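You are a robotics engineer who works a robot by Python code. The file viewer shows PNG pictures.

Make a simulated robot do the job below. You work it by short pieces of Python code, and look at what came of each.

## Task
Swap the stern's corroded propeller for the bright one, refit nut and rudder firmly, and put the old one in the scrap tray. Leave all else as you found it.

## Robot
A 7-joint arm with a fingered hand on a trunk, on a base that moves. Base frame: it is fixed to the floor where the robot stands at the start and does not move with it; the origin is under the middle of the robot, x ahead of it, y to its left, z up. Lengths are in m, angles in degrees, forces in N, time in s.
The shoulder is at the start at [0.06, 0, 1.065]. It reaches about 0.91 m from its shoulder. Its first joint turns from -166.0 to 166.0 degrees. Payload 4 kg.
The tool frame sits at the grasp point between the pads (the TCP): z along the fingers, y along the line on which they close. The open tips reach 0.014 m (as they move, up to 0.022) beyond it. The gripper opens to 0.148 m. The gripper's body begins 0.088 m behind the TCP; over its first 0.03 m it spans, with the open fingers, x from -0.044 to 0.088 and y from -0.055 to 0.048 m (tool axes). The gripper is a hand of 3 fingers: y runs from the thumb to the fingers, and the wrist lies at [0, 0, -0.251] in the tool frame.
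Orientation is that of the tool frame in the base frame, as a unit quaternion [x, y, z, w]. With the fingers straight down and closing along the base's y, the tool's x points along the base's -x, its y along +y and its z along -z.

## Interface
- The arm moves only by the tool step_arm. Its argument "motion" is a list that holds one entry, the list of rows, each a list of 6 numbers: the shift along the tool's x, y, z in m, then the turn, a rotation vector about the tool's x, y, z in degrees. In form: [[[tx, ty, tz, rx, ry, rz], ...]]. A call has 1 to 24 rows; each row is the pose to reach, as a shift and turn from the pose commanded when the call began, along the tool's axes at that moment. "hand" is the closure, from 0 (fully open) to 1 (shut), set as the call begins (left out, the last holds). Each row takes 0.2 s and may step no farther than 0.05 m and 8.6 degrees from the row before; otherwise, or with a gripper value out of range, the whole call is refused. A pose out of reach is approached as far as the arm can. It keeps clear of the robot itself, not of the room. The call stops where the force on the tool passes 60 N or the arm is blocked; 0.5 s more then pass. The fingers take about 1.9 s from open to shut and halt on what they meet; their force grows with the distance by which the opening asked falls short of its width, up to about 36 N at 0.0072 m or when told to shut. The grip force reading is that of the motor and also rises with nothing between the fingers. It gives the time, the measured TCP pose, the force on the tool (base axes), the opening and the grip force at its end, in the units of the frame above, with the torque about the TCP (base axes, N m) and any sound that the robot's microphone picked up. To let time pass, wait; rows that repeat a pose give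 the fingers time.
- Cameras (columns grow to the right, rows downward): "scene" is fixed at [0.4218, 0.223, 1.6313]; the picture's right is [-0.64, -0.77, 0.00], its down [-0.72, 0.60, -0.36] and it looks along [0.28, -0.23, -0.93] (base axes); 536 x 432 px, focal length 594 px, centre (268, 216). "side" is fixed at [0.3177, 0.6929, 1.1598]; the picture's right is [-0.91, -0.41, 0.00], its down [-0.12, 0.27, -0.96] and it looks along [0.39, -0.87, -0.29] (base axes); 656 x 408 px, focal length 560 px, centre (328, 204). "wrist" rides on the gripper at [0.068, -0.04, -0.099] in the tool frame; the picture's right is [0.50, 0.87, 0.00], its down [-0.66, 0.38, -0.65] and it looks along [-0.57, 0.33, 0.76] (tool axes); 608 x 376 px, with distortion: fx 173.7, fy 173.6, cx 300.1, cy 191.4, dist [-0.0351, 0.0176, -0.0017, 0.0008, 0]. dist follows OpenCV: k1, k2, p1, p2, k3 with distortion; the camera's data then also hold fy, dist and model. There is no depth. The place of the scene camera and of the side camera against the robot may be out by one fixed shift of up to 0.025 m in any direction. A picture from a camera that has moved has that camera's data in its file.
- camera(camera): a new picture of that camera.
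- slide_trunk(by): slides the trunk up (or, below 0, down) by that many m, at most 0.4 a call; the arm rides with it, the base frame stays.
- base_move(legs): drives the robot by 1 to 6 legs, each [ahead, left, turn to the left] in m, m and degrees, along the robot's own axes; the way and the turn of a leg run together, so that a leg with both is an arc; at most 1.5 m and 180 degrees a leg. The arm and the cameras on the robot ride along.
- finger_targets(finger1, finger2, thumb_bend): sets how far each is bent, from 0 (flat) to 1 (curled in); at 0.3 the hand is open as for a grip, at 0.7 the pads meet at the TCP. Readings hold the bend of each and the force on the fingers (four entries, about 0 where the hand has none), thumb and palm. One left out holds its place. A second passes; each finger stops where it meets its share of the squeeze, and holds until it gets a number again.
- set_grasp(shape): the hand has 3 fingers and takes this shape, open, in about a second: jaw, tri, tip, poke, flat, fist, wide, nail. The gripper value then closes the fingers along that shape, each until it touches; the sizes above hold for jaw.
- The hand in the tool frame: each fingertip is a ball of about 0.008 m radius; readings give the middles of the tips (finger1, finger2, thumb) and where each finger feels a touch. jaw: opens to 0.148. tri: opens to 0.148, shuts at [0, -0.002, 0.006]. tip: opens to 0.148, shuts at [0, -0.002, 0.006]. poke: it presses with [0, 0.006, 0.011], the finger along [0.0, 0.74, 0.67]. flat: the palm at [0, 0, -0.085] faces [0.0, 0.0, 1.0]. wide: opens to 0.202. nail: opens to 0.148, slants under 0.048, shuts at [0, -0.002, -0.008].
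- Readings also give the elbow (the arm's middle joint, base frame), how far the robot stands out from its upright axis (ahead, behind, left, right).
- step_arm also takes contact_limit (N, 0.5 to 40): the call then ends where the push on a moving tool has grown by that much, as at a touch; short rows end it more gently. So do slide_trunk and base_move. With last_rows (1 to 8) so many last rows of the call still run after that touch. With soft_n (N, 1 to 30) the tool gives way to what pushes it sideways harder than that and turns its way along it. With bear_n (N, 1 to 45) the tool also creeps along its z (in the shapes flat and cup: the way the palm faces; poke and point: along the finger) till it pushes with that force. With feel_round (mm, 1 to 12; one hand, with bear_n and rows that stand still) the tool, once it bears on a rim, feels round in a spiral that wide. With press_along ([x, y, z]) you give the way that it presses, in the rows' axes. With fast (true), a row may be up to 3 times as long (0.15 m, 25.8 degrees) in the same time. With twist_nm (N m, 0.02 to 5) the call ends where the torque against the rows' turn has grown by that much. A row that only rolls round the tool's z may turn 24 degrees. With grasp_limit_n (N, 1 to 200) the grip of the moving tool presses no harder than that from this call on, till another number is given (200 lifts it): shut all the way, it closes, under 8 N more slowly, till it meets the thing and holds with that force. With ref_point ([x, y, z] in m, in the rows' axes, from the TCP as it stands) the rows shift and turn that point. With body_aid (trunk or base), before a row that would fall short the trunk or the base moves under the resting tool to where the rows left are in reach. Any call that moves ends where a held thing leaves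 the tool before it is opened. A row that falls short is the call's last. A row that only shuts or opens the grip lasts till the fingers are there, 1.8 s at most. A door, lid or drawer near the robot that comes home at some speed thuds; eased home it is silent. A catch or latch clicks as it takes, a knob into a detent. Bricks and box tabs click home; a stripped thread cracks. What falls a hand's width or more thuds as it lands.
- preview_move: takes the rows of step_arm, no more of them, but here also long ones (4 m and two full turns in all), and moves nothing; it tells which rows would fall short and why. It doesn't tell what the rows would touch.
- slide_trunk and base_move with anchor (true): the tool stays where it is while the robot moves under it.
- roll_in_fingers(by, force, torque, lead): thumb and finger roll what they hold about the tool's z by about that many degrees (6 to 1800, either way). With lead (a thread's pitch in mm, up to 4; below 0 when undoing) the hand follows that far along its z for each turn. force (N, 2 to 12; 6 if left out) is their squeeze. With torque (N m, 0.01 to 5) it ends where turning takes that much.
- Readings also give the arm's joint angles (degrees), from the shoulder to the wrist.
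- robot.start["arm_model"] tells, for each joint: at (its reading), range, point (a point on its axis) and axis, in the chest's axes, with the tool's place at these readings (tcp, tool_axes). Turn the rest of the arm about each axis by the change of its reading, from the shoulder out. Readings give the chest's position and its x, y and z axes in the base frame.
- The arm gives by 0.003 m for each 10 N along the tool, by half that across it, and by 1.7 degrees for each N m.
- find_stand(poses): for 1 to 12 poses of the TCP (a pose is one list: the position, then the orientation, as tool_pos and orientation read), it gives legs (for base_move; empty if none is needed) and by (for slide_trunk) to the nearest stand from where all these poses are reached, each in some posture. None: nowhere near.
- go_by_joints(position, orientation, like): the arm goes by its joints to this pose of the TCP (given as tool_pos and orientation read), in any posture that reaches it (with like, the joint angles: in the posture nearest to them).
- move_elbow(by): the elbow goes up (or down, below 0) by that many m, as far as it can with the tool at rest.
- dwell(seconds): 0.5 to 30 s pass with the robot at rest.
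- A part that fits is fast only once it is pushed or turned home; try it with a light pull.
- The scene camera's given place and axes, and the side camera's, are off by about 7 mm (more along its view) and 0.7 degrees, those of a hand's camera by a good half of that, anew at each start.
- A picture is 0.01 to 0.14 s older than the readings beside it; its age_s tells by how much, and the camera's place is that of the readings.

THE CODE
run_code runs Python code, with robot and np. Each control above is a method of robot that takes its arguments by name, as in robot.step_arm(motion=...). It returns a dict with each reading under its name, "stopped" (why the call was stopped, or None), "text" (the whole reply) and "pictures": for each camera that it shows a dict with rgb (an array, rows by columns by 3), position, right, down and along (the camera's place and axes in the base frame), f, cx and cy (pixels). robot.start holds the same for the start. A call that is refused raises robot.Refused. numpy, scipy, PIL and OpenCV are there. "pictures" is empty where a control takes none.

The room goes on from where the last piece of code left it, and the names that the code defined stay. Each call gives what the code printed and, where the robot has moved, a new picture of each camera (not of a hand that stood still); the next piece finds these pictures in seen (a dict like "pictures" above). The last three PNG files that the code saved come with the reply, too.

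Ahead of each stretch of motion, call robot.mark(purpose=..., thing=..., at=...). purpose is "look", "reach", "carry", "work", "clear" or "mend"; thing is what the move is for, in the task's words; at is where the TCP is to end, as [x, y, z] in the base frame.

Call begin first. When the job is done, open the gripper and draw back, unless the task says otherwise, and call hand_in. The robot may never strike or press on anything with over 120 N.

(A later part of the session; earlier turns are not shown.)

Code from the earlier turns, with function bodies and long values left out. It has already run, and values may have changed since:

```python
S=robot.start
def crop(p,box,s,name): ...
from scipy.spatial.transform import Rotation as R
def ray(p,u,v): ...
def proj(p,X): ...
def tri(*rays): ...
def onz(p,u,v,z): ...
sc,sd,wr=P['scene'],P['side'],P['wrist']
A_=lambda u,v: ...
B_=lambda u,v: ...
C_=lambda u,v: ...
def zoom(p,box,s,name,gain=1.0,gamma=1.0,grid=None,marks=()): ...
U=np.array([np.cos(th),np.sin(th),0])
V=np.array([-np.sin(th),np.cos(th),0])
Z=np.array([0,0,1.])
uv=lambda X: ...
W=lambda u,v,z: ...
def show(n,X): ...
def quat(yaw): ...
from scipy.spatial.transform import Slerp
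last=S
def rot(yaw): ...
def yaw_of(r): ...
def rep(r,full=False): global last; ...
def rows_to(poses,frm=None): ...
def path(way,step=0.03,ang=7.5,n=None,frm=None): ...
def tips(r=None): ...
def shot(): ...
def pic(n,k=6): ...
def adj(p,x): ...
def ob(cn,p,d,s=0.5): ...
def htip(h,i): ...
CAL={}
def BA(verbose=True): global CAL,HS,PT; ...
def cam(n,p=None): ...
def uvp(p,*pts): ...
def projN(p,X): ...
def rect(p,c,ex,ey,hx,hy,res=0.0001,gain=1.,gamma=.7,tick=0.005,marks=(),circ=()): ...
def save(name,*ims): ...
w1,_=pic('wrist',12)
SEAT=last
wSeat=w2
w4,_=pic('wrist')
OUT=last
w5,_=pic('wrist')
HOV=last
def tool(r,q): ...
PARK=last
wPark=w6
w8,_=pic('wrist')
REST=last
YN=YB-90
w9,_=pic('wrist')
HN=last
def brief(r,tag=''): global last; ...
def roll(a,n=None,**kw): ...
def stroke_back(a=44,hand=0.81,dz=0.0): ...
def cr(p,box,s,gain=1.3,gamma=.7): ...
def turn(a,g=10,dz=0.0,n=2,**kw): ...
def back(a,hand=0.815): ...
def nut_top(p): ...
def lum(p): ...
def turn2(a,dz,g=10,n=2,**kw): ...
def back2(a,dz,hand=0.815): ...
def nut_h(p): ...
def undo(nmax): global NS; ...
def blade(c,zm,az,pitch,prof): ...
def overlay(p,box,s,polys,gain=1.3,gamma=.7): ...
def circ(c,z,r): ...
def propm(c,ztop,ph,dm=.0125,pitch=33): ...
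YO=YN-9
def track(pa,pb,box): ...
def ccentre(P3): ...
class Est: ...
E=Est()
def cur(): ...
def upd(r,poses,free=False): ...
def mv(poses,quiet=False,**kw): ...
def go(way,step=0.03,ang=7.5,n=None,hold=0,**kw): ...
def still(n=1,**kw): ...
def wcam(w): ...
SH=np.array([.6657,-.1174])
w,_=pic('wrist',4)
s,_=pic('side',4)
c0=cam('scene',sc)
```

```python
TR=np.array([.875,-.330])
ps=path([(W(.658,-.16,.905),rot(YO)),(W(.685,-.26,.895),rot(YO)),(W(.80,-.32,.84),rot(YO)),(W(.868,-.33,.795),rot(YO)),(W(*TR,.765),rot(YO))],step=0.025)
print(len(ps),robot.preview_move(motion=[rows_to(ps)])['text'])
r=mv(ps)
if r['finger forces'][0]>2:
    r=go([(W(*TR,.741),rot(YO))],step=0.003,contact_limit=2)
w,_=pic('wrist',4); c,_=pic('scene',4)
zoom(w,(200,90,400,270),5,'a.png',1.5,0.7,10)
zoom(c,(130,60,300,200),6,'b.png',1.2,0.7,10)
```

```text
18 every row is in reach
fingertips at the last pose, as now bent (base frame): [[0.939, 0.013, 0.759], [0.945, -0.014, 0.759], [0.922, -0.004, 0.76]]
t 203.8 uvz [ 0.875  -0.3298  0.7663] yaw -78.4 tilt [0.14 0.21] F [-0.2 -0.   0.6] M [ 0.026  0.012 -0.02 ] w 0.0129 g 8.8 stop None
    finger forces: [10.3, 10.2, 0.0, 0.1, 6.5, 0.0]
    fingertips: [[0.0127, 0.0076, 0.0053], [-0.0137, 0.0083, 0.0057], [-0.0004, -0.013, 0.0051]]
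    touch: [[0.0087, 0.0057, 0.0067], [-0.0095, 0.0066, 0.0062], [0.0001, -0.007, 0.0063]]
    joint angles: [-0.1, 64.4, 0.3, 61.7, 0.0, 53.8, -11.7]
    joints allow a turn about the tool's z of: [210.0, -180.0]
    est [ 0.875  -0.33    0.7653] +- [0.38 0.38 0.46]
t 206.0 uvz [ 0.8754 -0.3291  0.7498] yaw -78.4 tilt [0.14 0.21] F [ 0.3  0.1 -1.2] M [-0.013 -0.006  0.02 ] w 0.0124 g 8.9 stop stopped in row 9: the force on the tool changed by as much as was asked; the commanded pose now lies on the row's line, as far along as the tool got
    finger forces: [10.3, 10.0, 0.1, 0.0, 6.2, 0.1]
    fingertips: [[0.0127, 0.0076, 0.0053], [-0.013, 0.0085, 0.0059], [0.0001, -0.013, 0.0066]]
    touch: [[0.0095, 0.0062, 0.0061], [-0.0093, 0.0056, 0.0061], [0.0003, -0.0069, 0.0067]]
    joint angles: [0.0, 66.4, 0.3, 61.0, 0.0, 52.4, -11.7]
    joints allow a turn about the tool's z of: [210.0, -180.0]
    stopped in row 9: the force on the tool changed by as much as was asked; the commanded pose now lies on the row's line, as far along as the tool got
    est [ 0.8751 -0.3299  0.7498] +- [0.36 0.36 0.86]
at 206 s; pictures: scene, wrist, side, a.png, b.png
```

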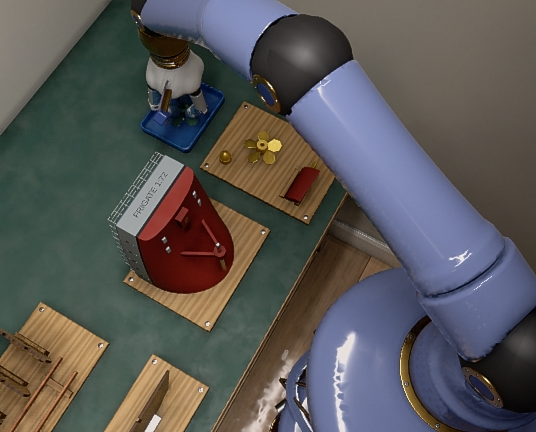

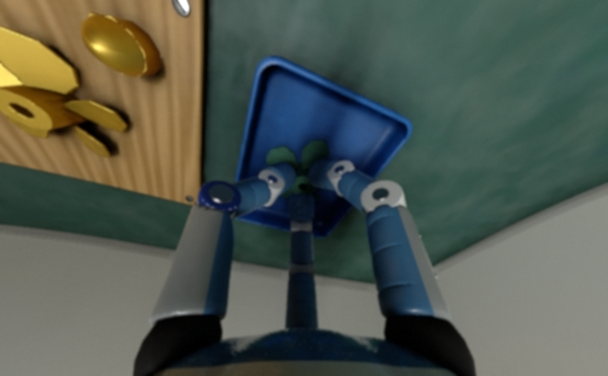

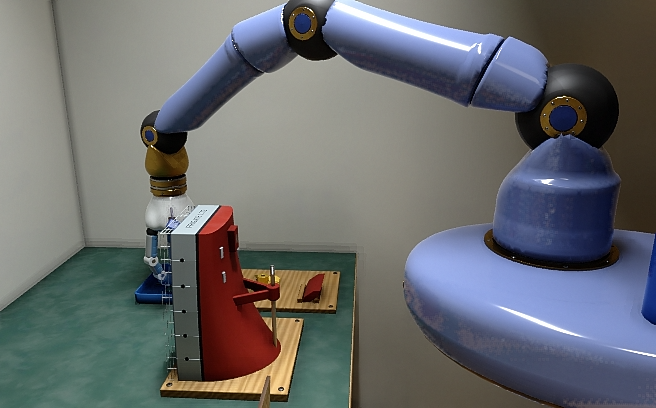

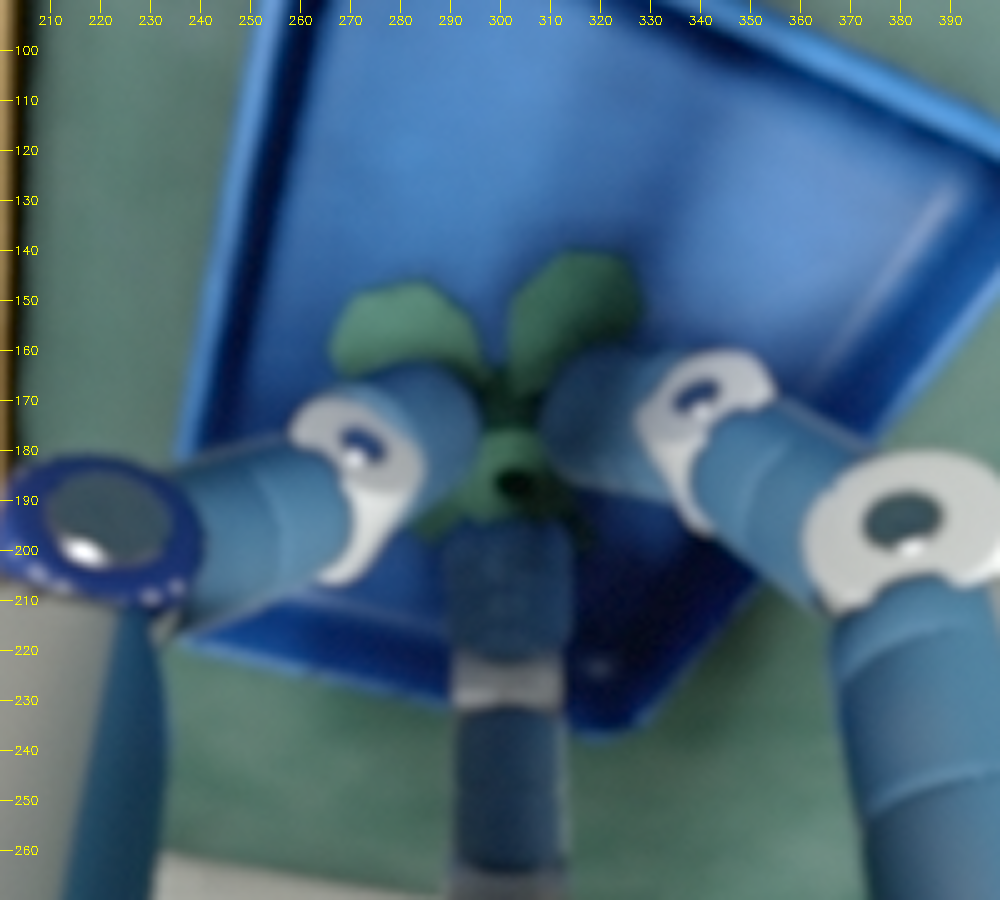

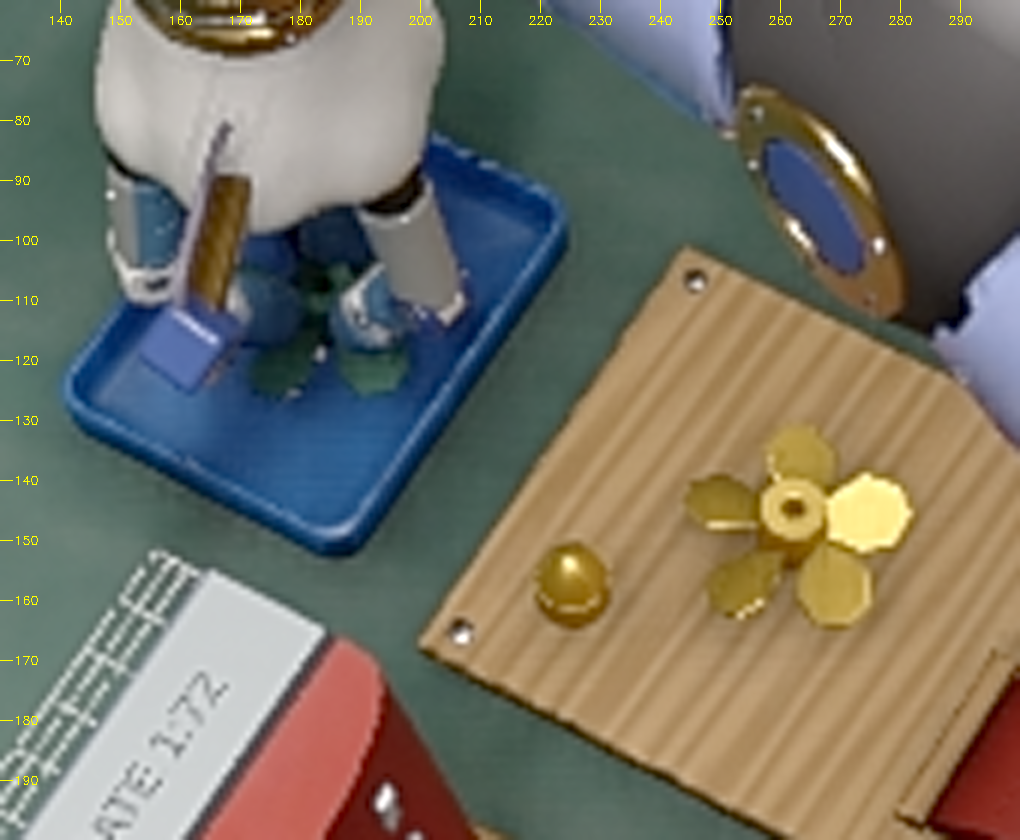

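```python
wTray=w;cTray=c; sTray,_=pic('side',6); TRAY=(last,E.p.copy(),E.r)
cT,sT=cam('scene',cTray),cam('side',sTray)
X,e=tri(ray(cT,262.2,144.7),ray(sT,263.1,275.3));print(uv(X),e, uv(PT['hub']))
for p_,px in((w5,(337,227.2)),(w8,(350,241.8)),(w4,(122.5,88.3)),(w1,(146.5,60.8))): print(uv(onz(cam('wrist',p_),*px,.7483)))
print(uv(onz(cT,262.2,144.7,.7483)))
prof=[(.008,.0045),(.014,.0085),(.023,.0115),(.031,.0075),(.034,.0)]
def propm(c,ztop,ph,dm=.0125,pitch=33): return [blade(c,ztop-dm,np.radians(ph+72*k),np.radians(pitch),prof) for k in range(5)]+[circ(c,ztop,.0095),circ(c,ztop-.019,.0095)]
NW=np.array([.7193,-.3338])
M_=propm(NW,.7483,6)
save('a.png',overlay(cT,(238,125,288,172),12,M_),overlay(cam('wrist',w8),(310,200,385,255),9,M_))
save('b.png',rect(cT,W(*NW,.736),-V,U,.04,.04,res=.00012,circ=[(0,0,.017),(0,0,.034)]),rect(cT,W(.7657,-.2888,.7413),-V,U,.025,.025,res=.00012,circ=[(0,0,.0105)]))
zoom(sTray,(245,258,295,305),16,'c.png',1.2,0.7,10)
```

```text
[ 0.7194 -0.3344  0.747 ] [0.0002, 0.0002] [ 0.7196 -0.3343  0.7472]
[ 0.7183 -0.3339  0.7483]
[ 0.7183 -0.3332  0.7483]
[ 0.7191 -0.3337  0.7483]
[ 0.7192 -0.333   0.7483]
[ 0.7193 -0.3338  0.7483]
at 206 s; pictures: a.png, b.png, c.png
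```

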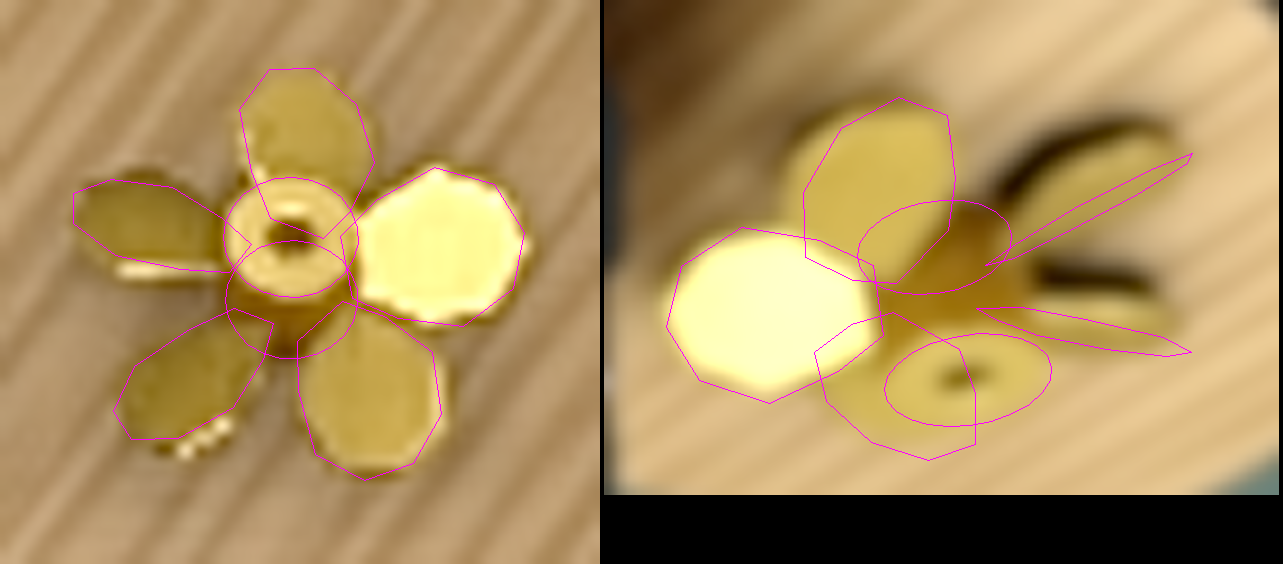

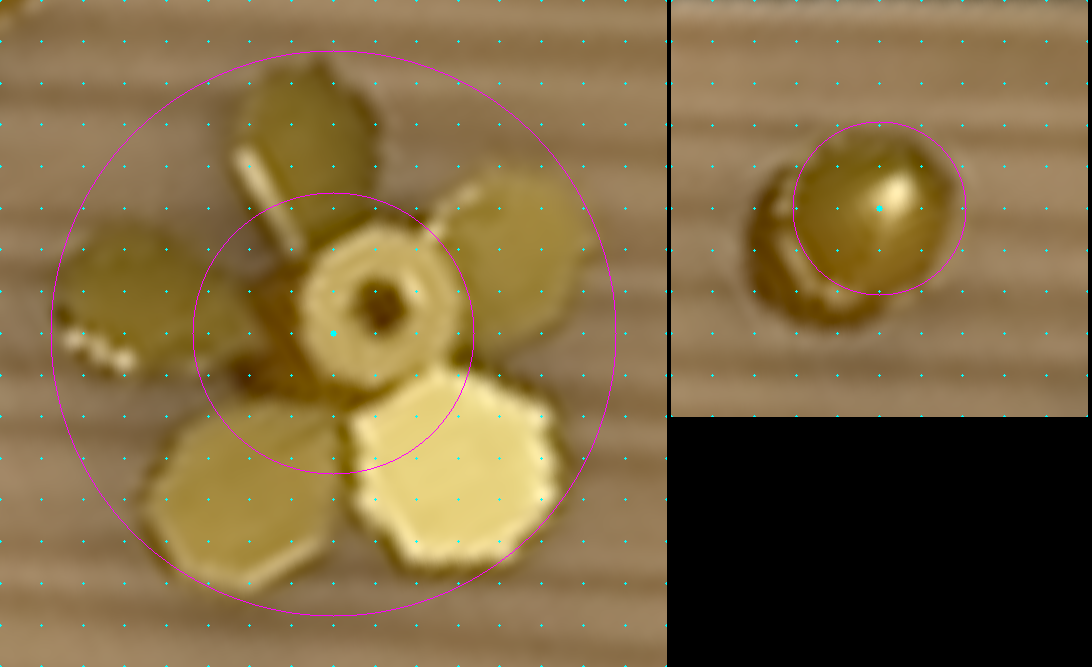

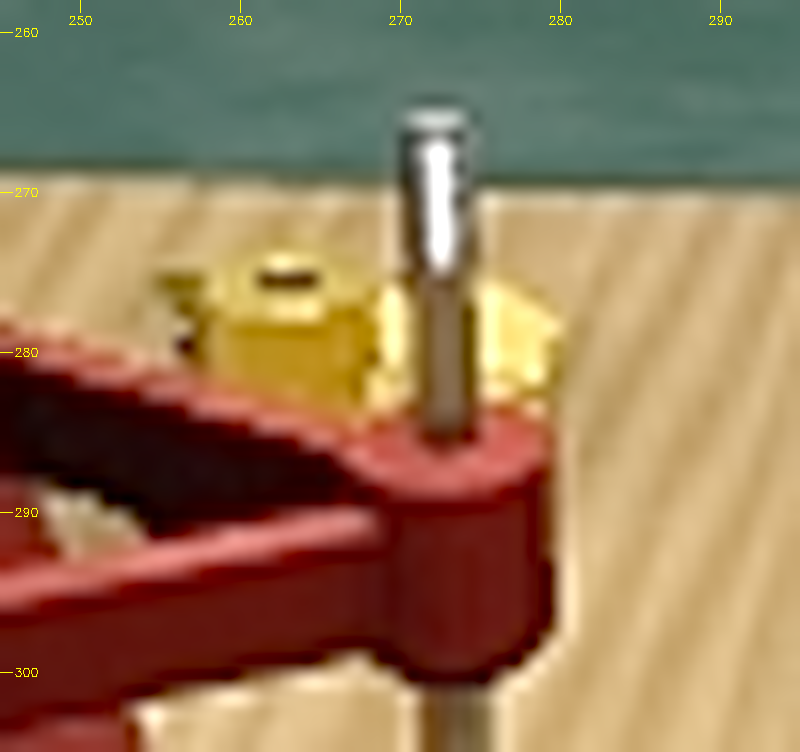

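```python
NW=np.array([.7191,-.3338]); YP=YN+4
robot.mark(purpose='clear',thing='corroded propeller',at=list(map(float,W(*TR,.785))))
p0,r0=cur()
mv([(p0,r0),(p0+Z*.006,r0),(p0+Z*.018,r0)],hand=0.815)
robot.mark(purpose='reach',thing='bright propeller',at=list(map(float,W(*NW,.753))))
r=go([(W(.85,-.331,.797),rot(YO+3)),(W(.745,-.334,.797),rot(YP)),(W(*NW,.770),rot(YP))],step=0.025)
w,_=pic('wrist',4); c,_=pic('scene',4)
M_=propm(NW,.7475,6,pitch=29)
save('a.png',overlay(wcam(w),(250,110,350,230),8,M_,1.2))
zoom(c,(130,60,300,200),6,'b.png',1.2,0.7,10)
```

```text
t 207.8 uvz [ 0.8756 -0.33    0.7663] yaw -78.4 tilt [0.3  0.17] F [-0.4  0.  -0.4] M [-0.032  0.001  0.   ] w 0.0281 g 0.0 stop None
    finger forces: [0.1, 0.0, 0.0, 0.0, 0.1, 0.0]
    fingertips: [[0.0193, 0.0107, 0.0058], [-0.0191, 0.0107, 0.0045], [-0.0005, -0.0222, 0.0058]]
    joint angles: [0.0, 64.5, 0.3, 61.5, -0.1, 53.7, -11.7]
    joints allow a turn about the tool's z of: [210.0, -180.0]
    est [ 0.8751 -0.3299  0.7671] +- [0.35 0.35 0.63]
t 210.1 uvz [ 0.7171 -0.3353  0.77  ] yaw -65.4 tilt [ 0.16 -0.02] F [ 0.4  0.  -0.1] M [-0.004 -0.009 -0.02 ] w 0.0281 g 0.1 stop None
    finger forces: [0.0, 0.0, 0.0, 0.0, 0.0, 0.0]
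    fingertips: [[0.0193, 0.0107, 0.0058], [-0.0191, 0.0107, 0.0045], [-0.001, -0.0206, 0.0061]]
    joint angles: [9.7, 44.7, 3.1, 104.4, -4.1, 30.8, -28.9]
    joints allow a turn about the tool's z of: [250.0, -190.0]
    est [ 0.7188 -0.334   0.77  ] +- [0.33 0.33 0.52]
at 210 s; pictures: scene, wrist, side, a.png, b.png
```

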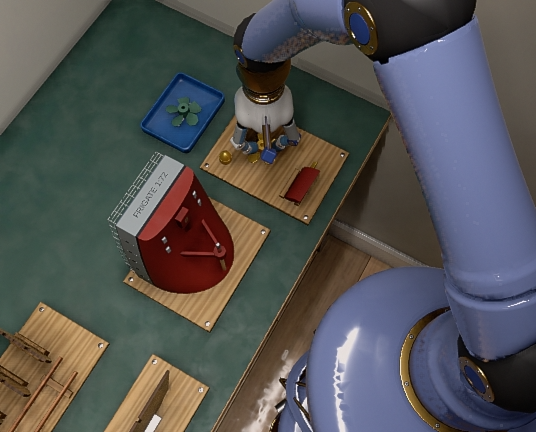

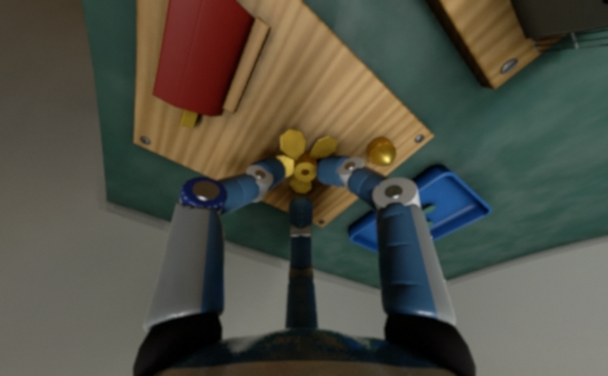

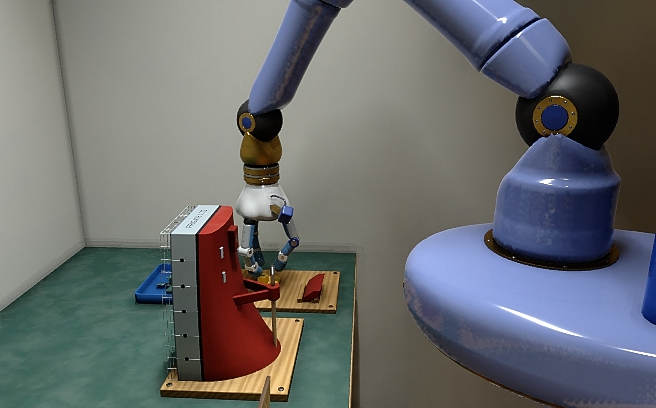

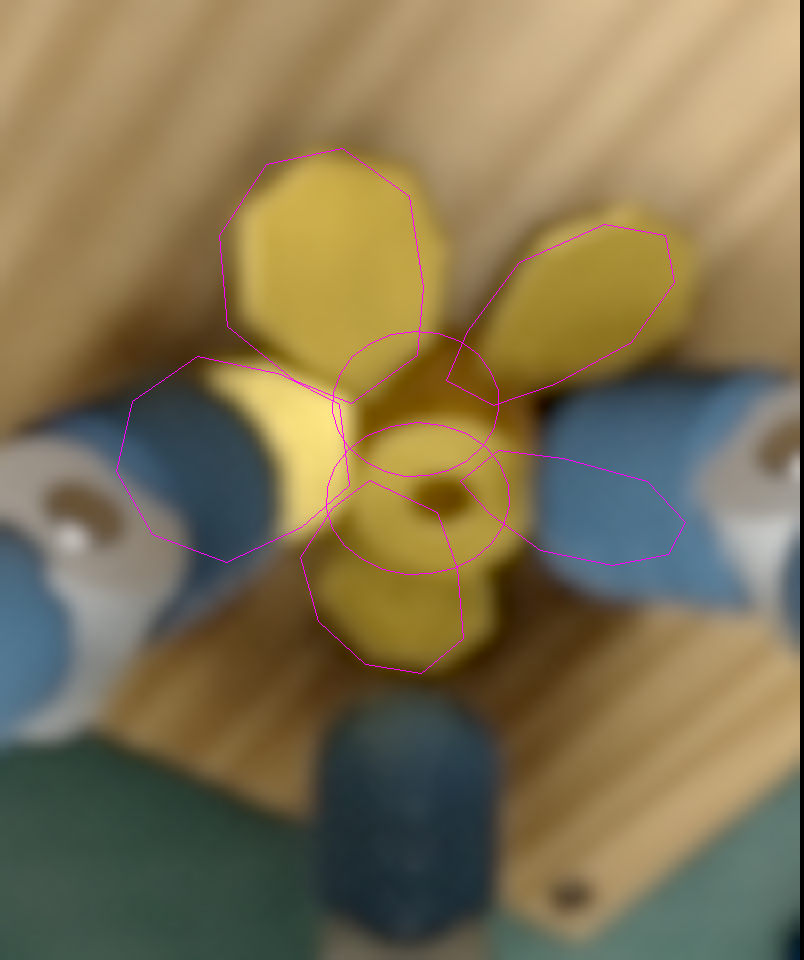

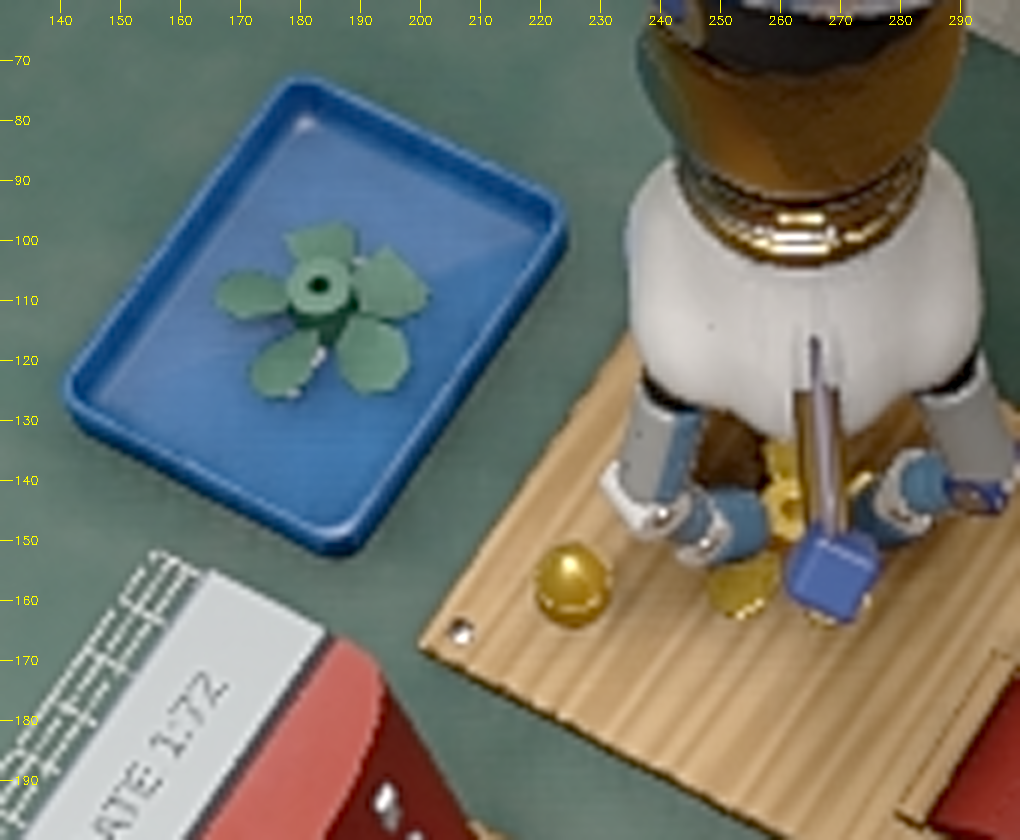

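```python
def toolcam(w,r=None):
    """calibrated wrist camera in the tool frame"""
    Rt=R.from_quat(S['orientation']); q=dict(w); w0=S['pictures']['wrist']
    q['position']=TC[0];q['right'],q['down'],q['along']=TC[1:]
    return adj(q,CAL['wrist'])
acc=[]
for r_,w_ in ((S,wr),(HN,w9),(OUT,w4),(HOV,w5),(REST,w8),(SEAT,wSeat),(PARK,wPark)):
    Rt=R.from_quat(r_['orientation']).inv()
    acc.append([Rt.apply(w_['position']-np.array(r_['tool_pos']))]+[Rt.apply(w_[k]) for k in('right','down','along')])
acc=np.array(acc);TC=np.median(acc,0);print(TC,acc.std(0))
tc=toolcam(w)
print(proj(tc,[0,0,.0055]),onz(tc,302.5,186.7,.0055))
dz=E.p[2]-.7475
q=onz(tc,305.2,172.3,dz);print(q,uv(E.r.apply(q)))
def upd(r,poses,free=False):
    z=np.array(r['tool_pos']); zr=R.from_quat(r['orientation'])
    F=np.array(r['ft_force']); 
    if np.linalg.norm(F)>2.5: z=z-F*np.array([1.5e-4,1.5e-4,3e-4])
    if free: E.p=z;E.P=np.eye(3)*0.0008**2;E.r=zr;E.vr=.2**2;return
    p,rr=poses[-1]; Q=np.eye(3)*min(2e-4+0.01*np.linalg.norm(p-E.p),0.0012)**2
    if r['stopped'] or 'short' in r['text']:
        pts=[(E.p,E.r)]+list(poses);best=None
        for (a,ra),(b,rb) in zip(pts,pts[1:]):
            for t in np.linspace(0,1,11):
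                q=a+(b-a)*t; rq_=Slerp([0,1],R.concatenate([ra,rb]))(t)
                c=np.linalg.norm(q-z)+0.05*(rq_.inv()*zr).magnitude()
                if best is None or c<best[0]: best=(c,q,rq_,b-a,(ra.inv()*rb).magnitude())
        _,p,rr,d,da=best
        if np.linalg.norm(d)>1e-6: d=d/np.linalg.norm(d);Q=Q+np.outer(d,d)*0.003**2
        if da>0.01: E.vr+=0.3**2
    Pp=E.P+Q;K=Pp@np.linalg.inv(Pp+np.eye(3)*0.0008**2)
    E.p=p+K@(z-p);E.P=(np.eye(3)-K)@Pp
    E.vr+=.05**2;k=E.vr/(E.vr+.22**2);E.r=Slerp([0,1],R.concatenate([rr,zr]))(k);E.vr*=1-k
```

```text
[[ 0.069  -0.0393 -0.0993]
 [ 0.4986  0.8668 -0.0006]
 [-0.6552  0.3774 -0.6541]
 [-0.566   0.3269  0.7564]] [[0.0008 0.0007 0.0012]
 [0.0017 0.001  0.0007]
 [0.001  0.0014 0.0009]
 [0.0012 0.0012 0.0007]]
[300.9535 184.7232] [-0.0011  0.002   0.0055]
[0.0015 0.0033 0.0225] [ 0.0032  0.0018 -0.0225]
at 210 s; pictures: none, as the robot has not moved
```

```python
TC[0]=[.068,-.0393,-.099]; TC[1]=[.5,.866,0]; TC[2]=[-.6552,.3783,-.654]; TC[3]=[-.5664,.327,.7565]
def wcam(w,p=None,r=None):
    q=toolcam(w); p=E.p if p is None else p; r=E.r if r is None else r
    q['position']=p+r.apply(q['position'])
    for k in('right','down','along'): q[k]=r.apply(q[k])
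    return q
tc=toolcam(w)
print(proj(tc,[0,0,.0055]),onz(tc,302.5,186.7,.0055),ccentre(TRAY[0]['fingertips']),ccentre(TRAY[0]['touch']))
q=onz(tc,305.2,172.3,E.p[2]-.7475);print(q,uv(E.r.apply(q)))
```

```text
[301.6394 184.1051] [-0.0018  0.0018  0.0055] (array([-0.0004,  0.0014]), np.float64(0.014455740653923565)) (array([0.0002, 0.003 ]), np.float64(0.00985555437603585))
[0.0007 0.0032 0.0225] [ 0.0031  0.0009 -0.0225]
at 210 s; pictures: none, as the robot has not moved
```

```python
G=uv(E.p)[:2]+[.002,.001]
r=go([(W(*G,.763),rot(YP)),(W(*G,.7522),rot(YP))],step=0.003,contact_limit=2)
wpre,_=pic('wrist',4)
r=still(2,hand=1.0,grasp_limit_n=10)
w,_=pic('wrist',4); s,_=pic('side',4)
save('a.png',cr(wpre,(255,125,345,225),7,1.3),cr(w,(255,125,345,225),7,1.3))
```

```text
t 212.6 uvz [ 0.7208 -0.334   0.7534] yaw -65.4 tilt [0. 0.] F [-0.5  0.1  1.6] M [-0.02  -0.025 -0.02 ] w 0.0273 g 0.0 stop stopped in row 8: the force on the tool changed by as much as was asked; the commanded pose now lies on the row's line, as far along as the tool got
    finger forces: [0.0, 1.6, 0.0, 0.0, 0.3, 0.0]
    fingertips: [[0.0193, 0.0107, 0.0058], [-0.0184, 0.0117, 0.0064], [-0.001, -0.0206, 0.0061]]
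    touch: [-, [-0.0154, 0.0141, 0.015], [0.003, -0.0223, 0.0145]]
    joint angles: [9.0, 47.4, 2.9, 103.2, -4.3, 29.4, -28.3]
    joints allow a turn about the tool's z of: [250.0, -190.0]
    stopped in row 8: the force on the tool changed by as much as was asked; the commanded pose now lies on the row's line, as far along as the tool got
    est [ 0.7208 -0.3333  0.7534] +- [0.43 0.43 0.77]
t 213.5 uvz [ 0.7208 -0.3341  0.7537] yaw -65.4 tilt [ 0.07 -0.09] F [ 0.  -0.4  1.1] M [-0.016 -0.015  0.   ] w 0.0168 g 10.0 stop None
    mean force: [-0.12, -0.67, 2.35]
    finger forces: [1.8, 2.3, 0.0, 0.0, 1.6, 0.0]
    fingertips: [[0.0142, 0.0071, 0.0056], [-0.0143, 0.0073, 0.0056], [-0.0004, -0.0166, 0.0063]]
    touch: [[0.0079, 0.0037, 0.0066], [-0.0093, 0.0067, 0.0099], [0.0, -0.0094, 0.0068]]
    joint angles: [9.0, 47.3, 2.9, 103.2, -4.3, 29.4, -28.2]
    joints allow a turn about the tool's z of: [250.0, -190.0]
at 213 s; pictures: scene, wrist, side, a.png
```

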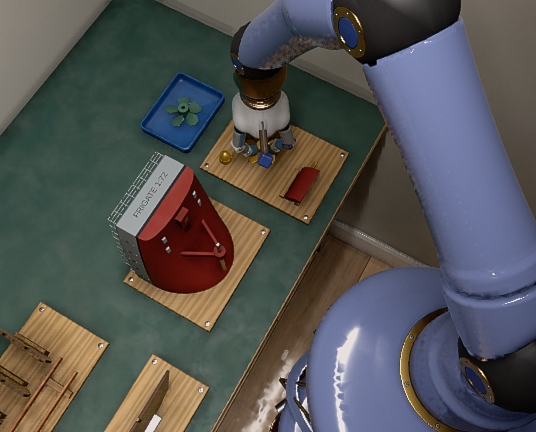

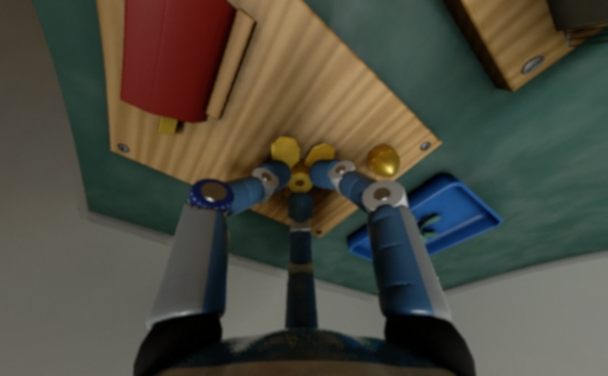

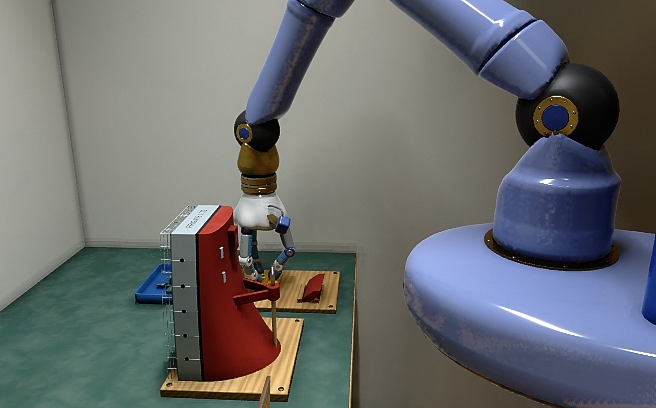

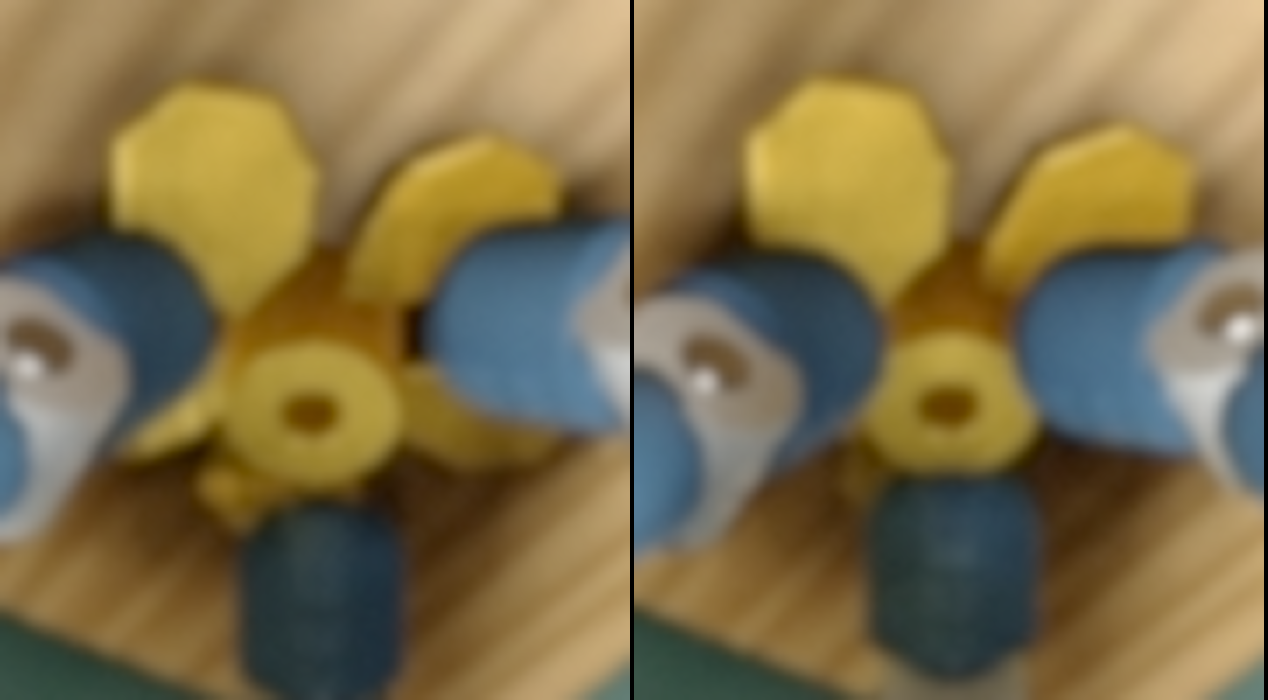

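```python
NEWG=(last,E.p.copy(),E.r); wNewG=w
robot.mark(purpose='carry',thing='bright propeller',at=list(map(float,W(*SH,.856))))
p0,r0=cur()
r=mv([(p0,r0),(p0+Z*.002,r0),(p0+Z*.007,r0),(p0+Z*.017,r0),(p0+Z*.03,r0)])
w,_=pic('wrist',4); s,_=pic('side',4)
save('a.png',cr(wNewG,(255,125,345,225),7,1.3),cr(w,(255,125,345,225),7,1.3))
zoom(s,(230,225,305,300),12,'b.png',1.4,0.7,10)
```

```text
t 214.9 uvz [ 0.7211 -0.3335  0.7831] yaw -65.4 tilt [ 0.16 -0.02] F [-0.   1.1 -0.6] M [ 0.032 -0.001  0.   ] w 0.0165 g 10.5 stop None
    finger forces: [8.1, 8.3, 0.0, 0.0, 8.6, 0.1]
    fingertips: [[0.0126, 0.0072, 0.0048], [-0.013, 0.0066, 0.0049], [-0.0001, -0.0153, 0.0057]]
    touch: [[0.0084, 0.0037, 0.0058], [-0.0078, 0.0039, 0.0064], [0.0, -0.0098, 0.0063]]
    joint angles: [9.4, 43.4, 3.3, 104.1, -4.1, 32.5, -28.5]
    joints allow a turn about the tool's z of: [250.0, -190.0]
    est [ 0.7209 -0.3334  0.7832] +- [0.51 0.51 0.6 ]
at 215 s; pictures: scene, wrist, side, a.png, b.png
```

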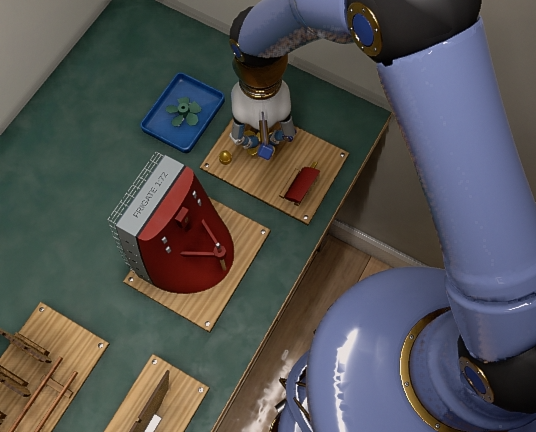

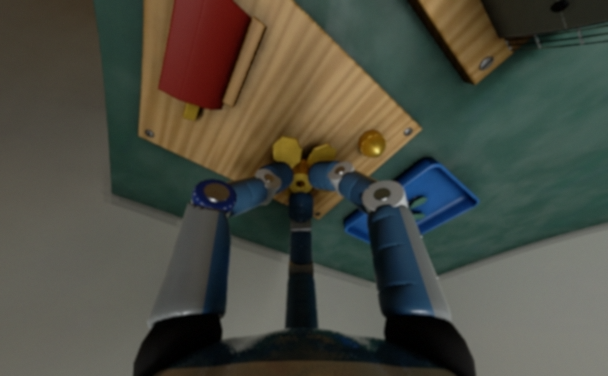

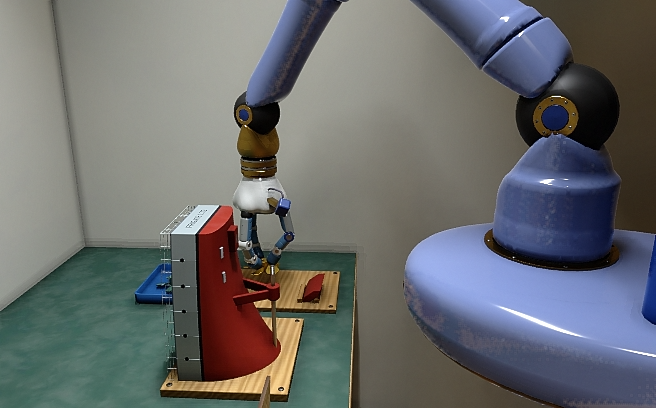

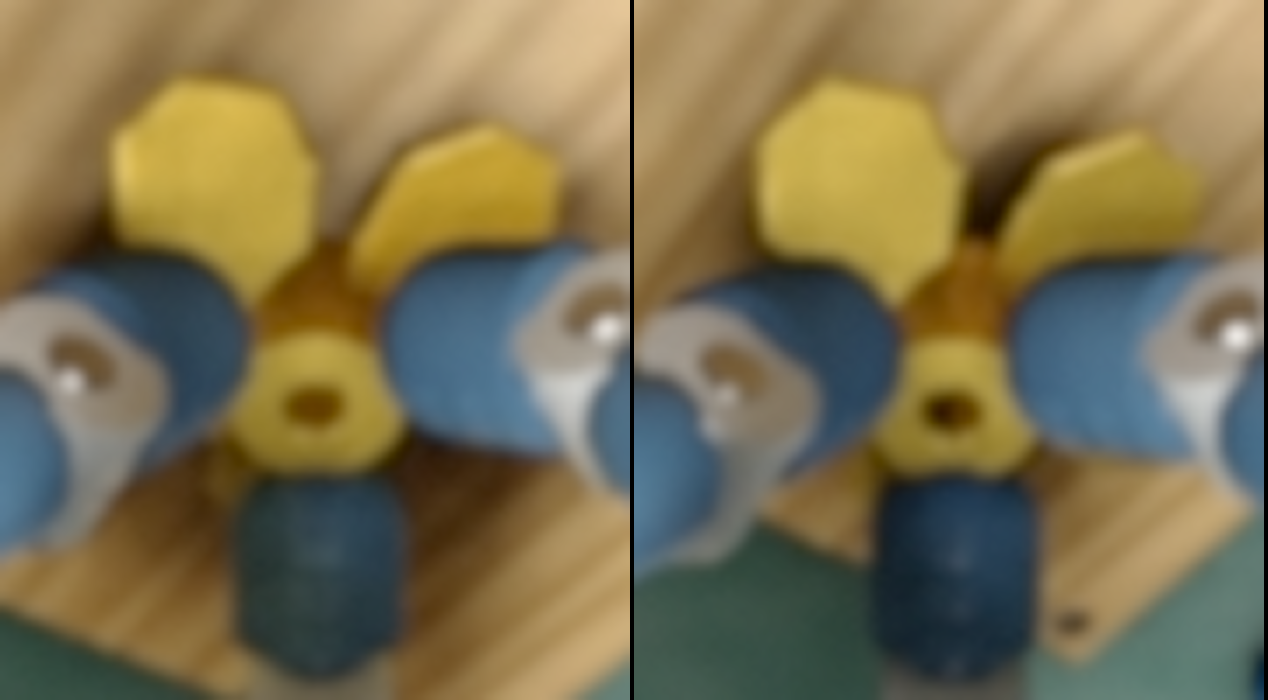

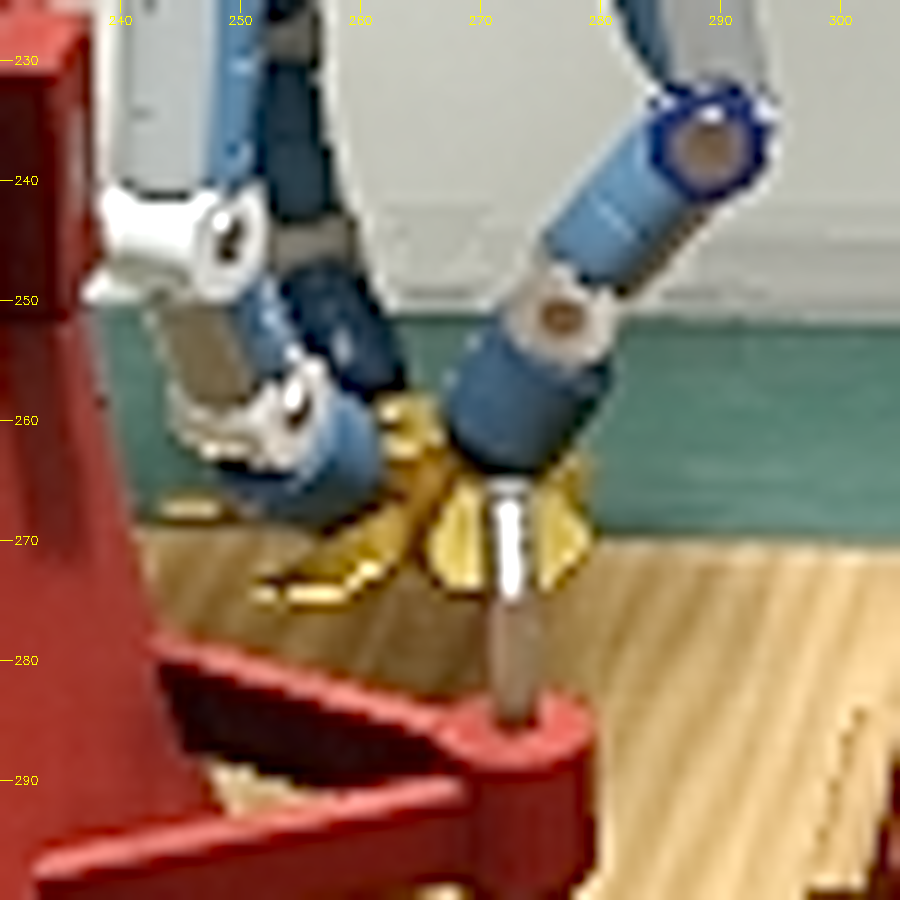

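```python
r=go([(W(.705,-.305,.85),rot(YP)),(W(.668,-.23,.90),rot(YP)),(W(.660,-.14,.908),rot(YP)),(W(*SH,.8925),rot(YP))],step=0.02,hold=1)
w,_=pic('wrist',6); s,_=pic('side',6)
sh=[W(*SH,z) for z in(.8606,.85,.831,.80,.78)]
zoom(w,(255,100,345,225),7,'a.png',1.5,0.7,10,[proj(wcam(w),q) for q in sh])
zoom(s,(240,225,305,300),13,'b.png',1.4,0.7,10,[proj(cam('side',s),q) for q in sh[:3]+[E.p+E.r.apply([0,0,z]) for z in(.0055,.0241)]])
```

```text
t 219.0 uvz [ 0.6649 -0.1185  0.8924] yaw -65.4 tilt [0. 0.] F [ 0.   0.3 -0.5] M [ 0.006 -0.013  0.   ] w 0.0026 g 0.1 stop stopped in row 17: the held thing left the tool; the commanded pose is now the measured one
    finger forces: [0.1, 0.1, 0.0, 0.1, 0.0, 0.1]
    fingertips: [[0.0079, 0.0034, 0.006], [-0.0068, 0.004, 0.0057], [0.0, -0.0093, 0.0061]]
    joint angles: [-12.0, 16.5, 9.9, 126.7, -4.7, 37.0, 0.3]
    joints allow a turn about the tool's z of: [230.0, -230.0]
    heard: thud, thud
    stopped in row 17: the held thing left the tool; the commanded pose is now the measured one
    est [ 0.6651 -0.1184  0.8926] +- [0.68 0.74 0.73]
at 220 s; pictures: scene, wrist, side, a.png, b.png
```

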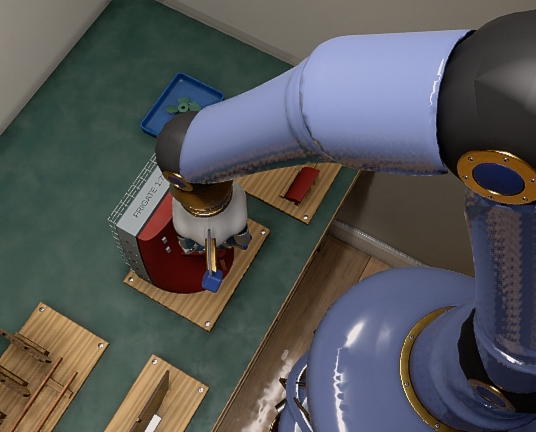

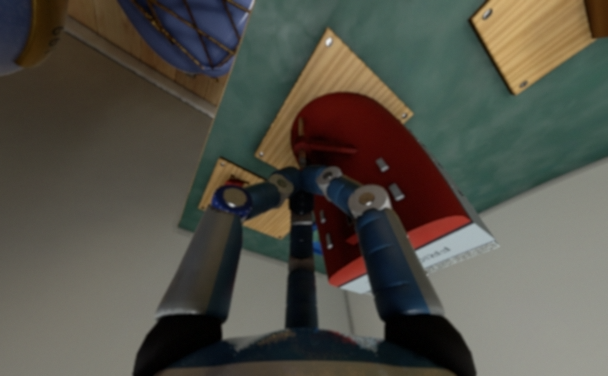

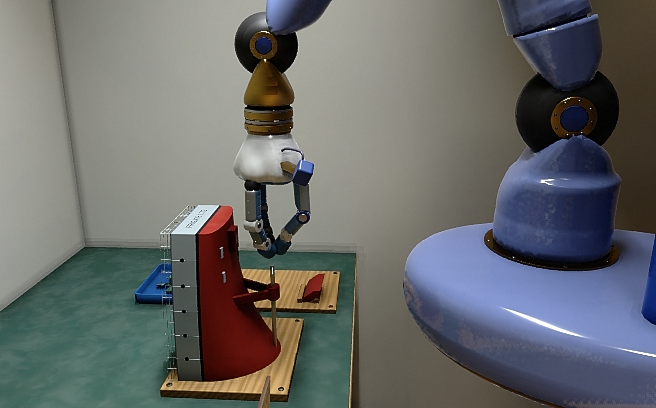

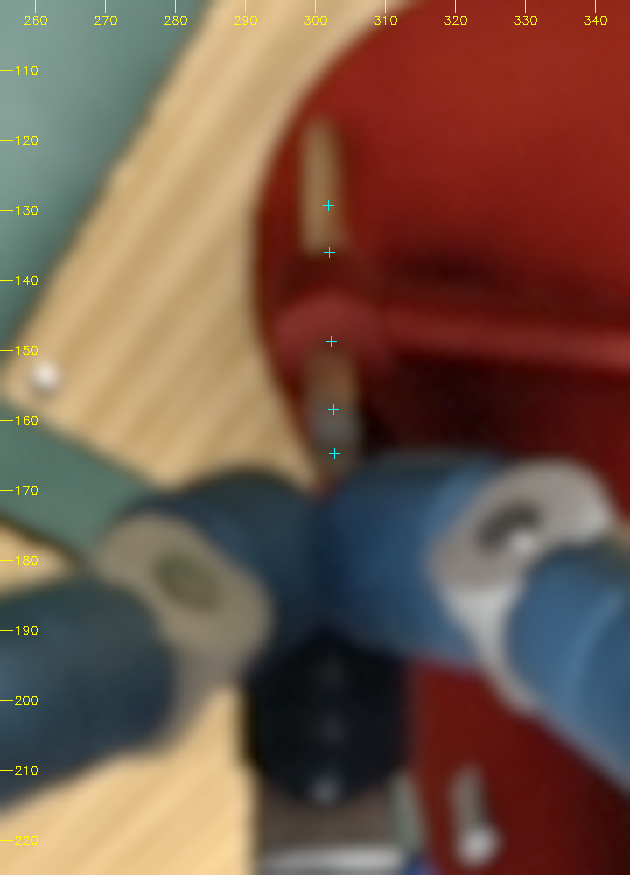

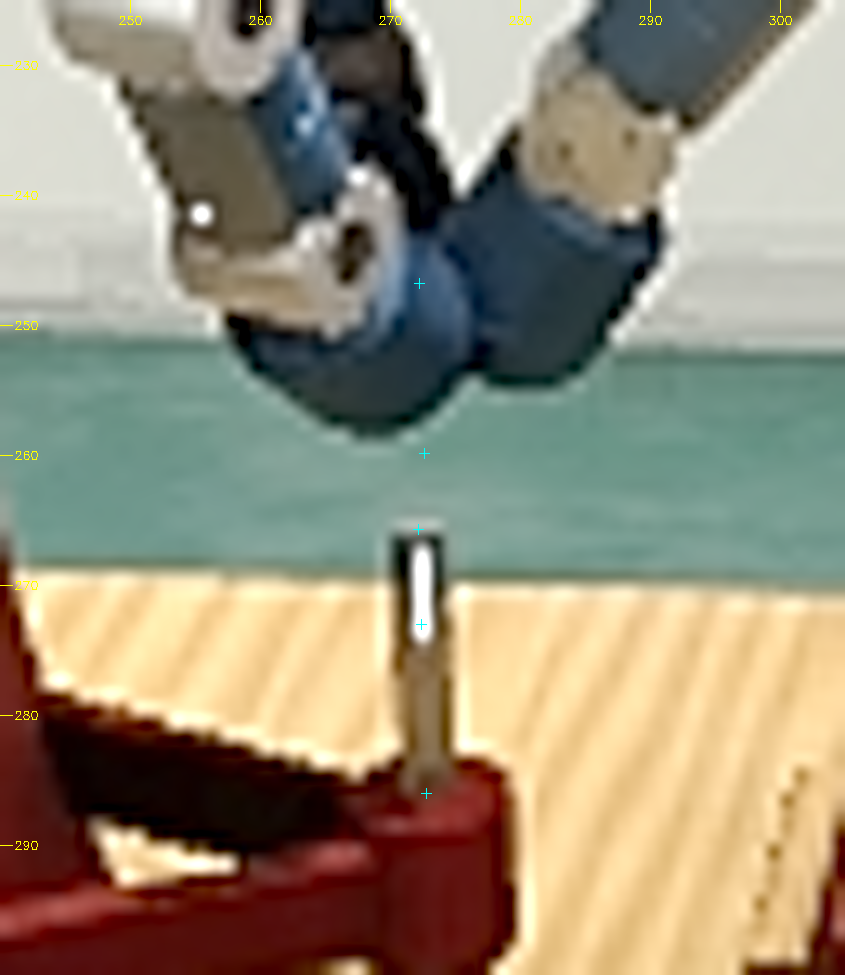

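```python
c,_=pic('scene',8); w,_=pic('wrist',8); s,_=pic('side',8)
zoom(c,(150,130,400,400),4,'a.png',1.3,0.7,20)
zoom(w,(60,0,460,300),3,'b.png',1.4,0.6,20)
zoom(s,(120,230,420,408),4,'c.png',1.3,0.7,20)
```

```text
at 220 s; pictures: a.png, b.png, c.png
```

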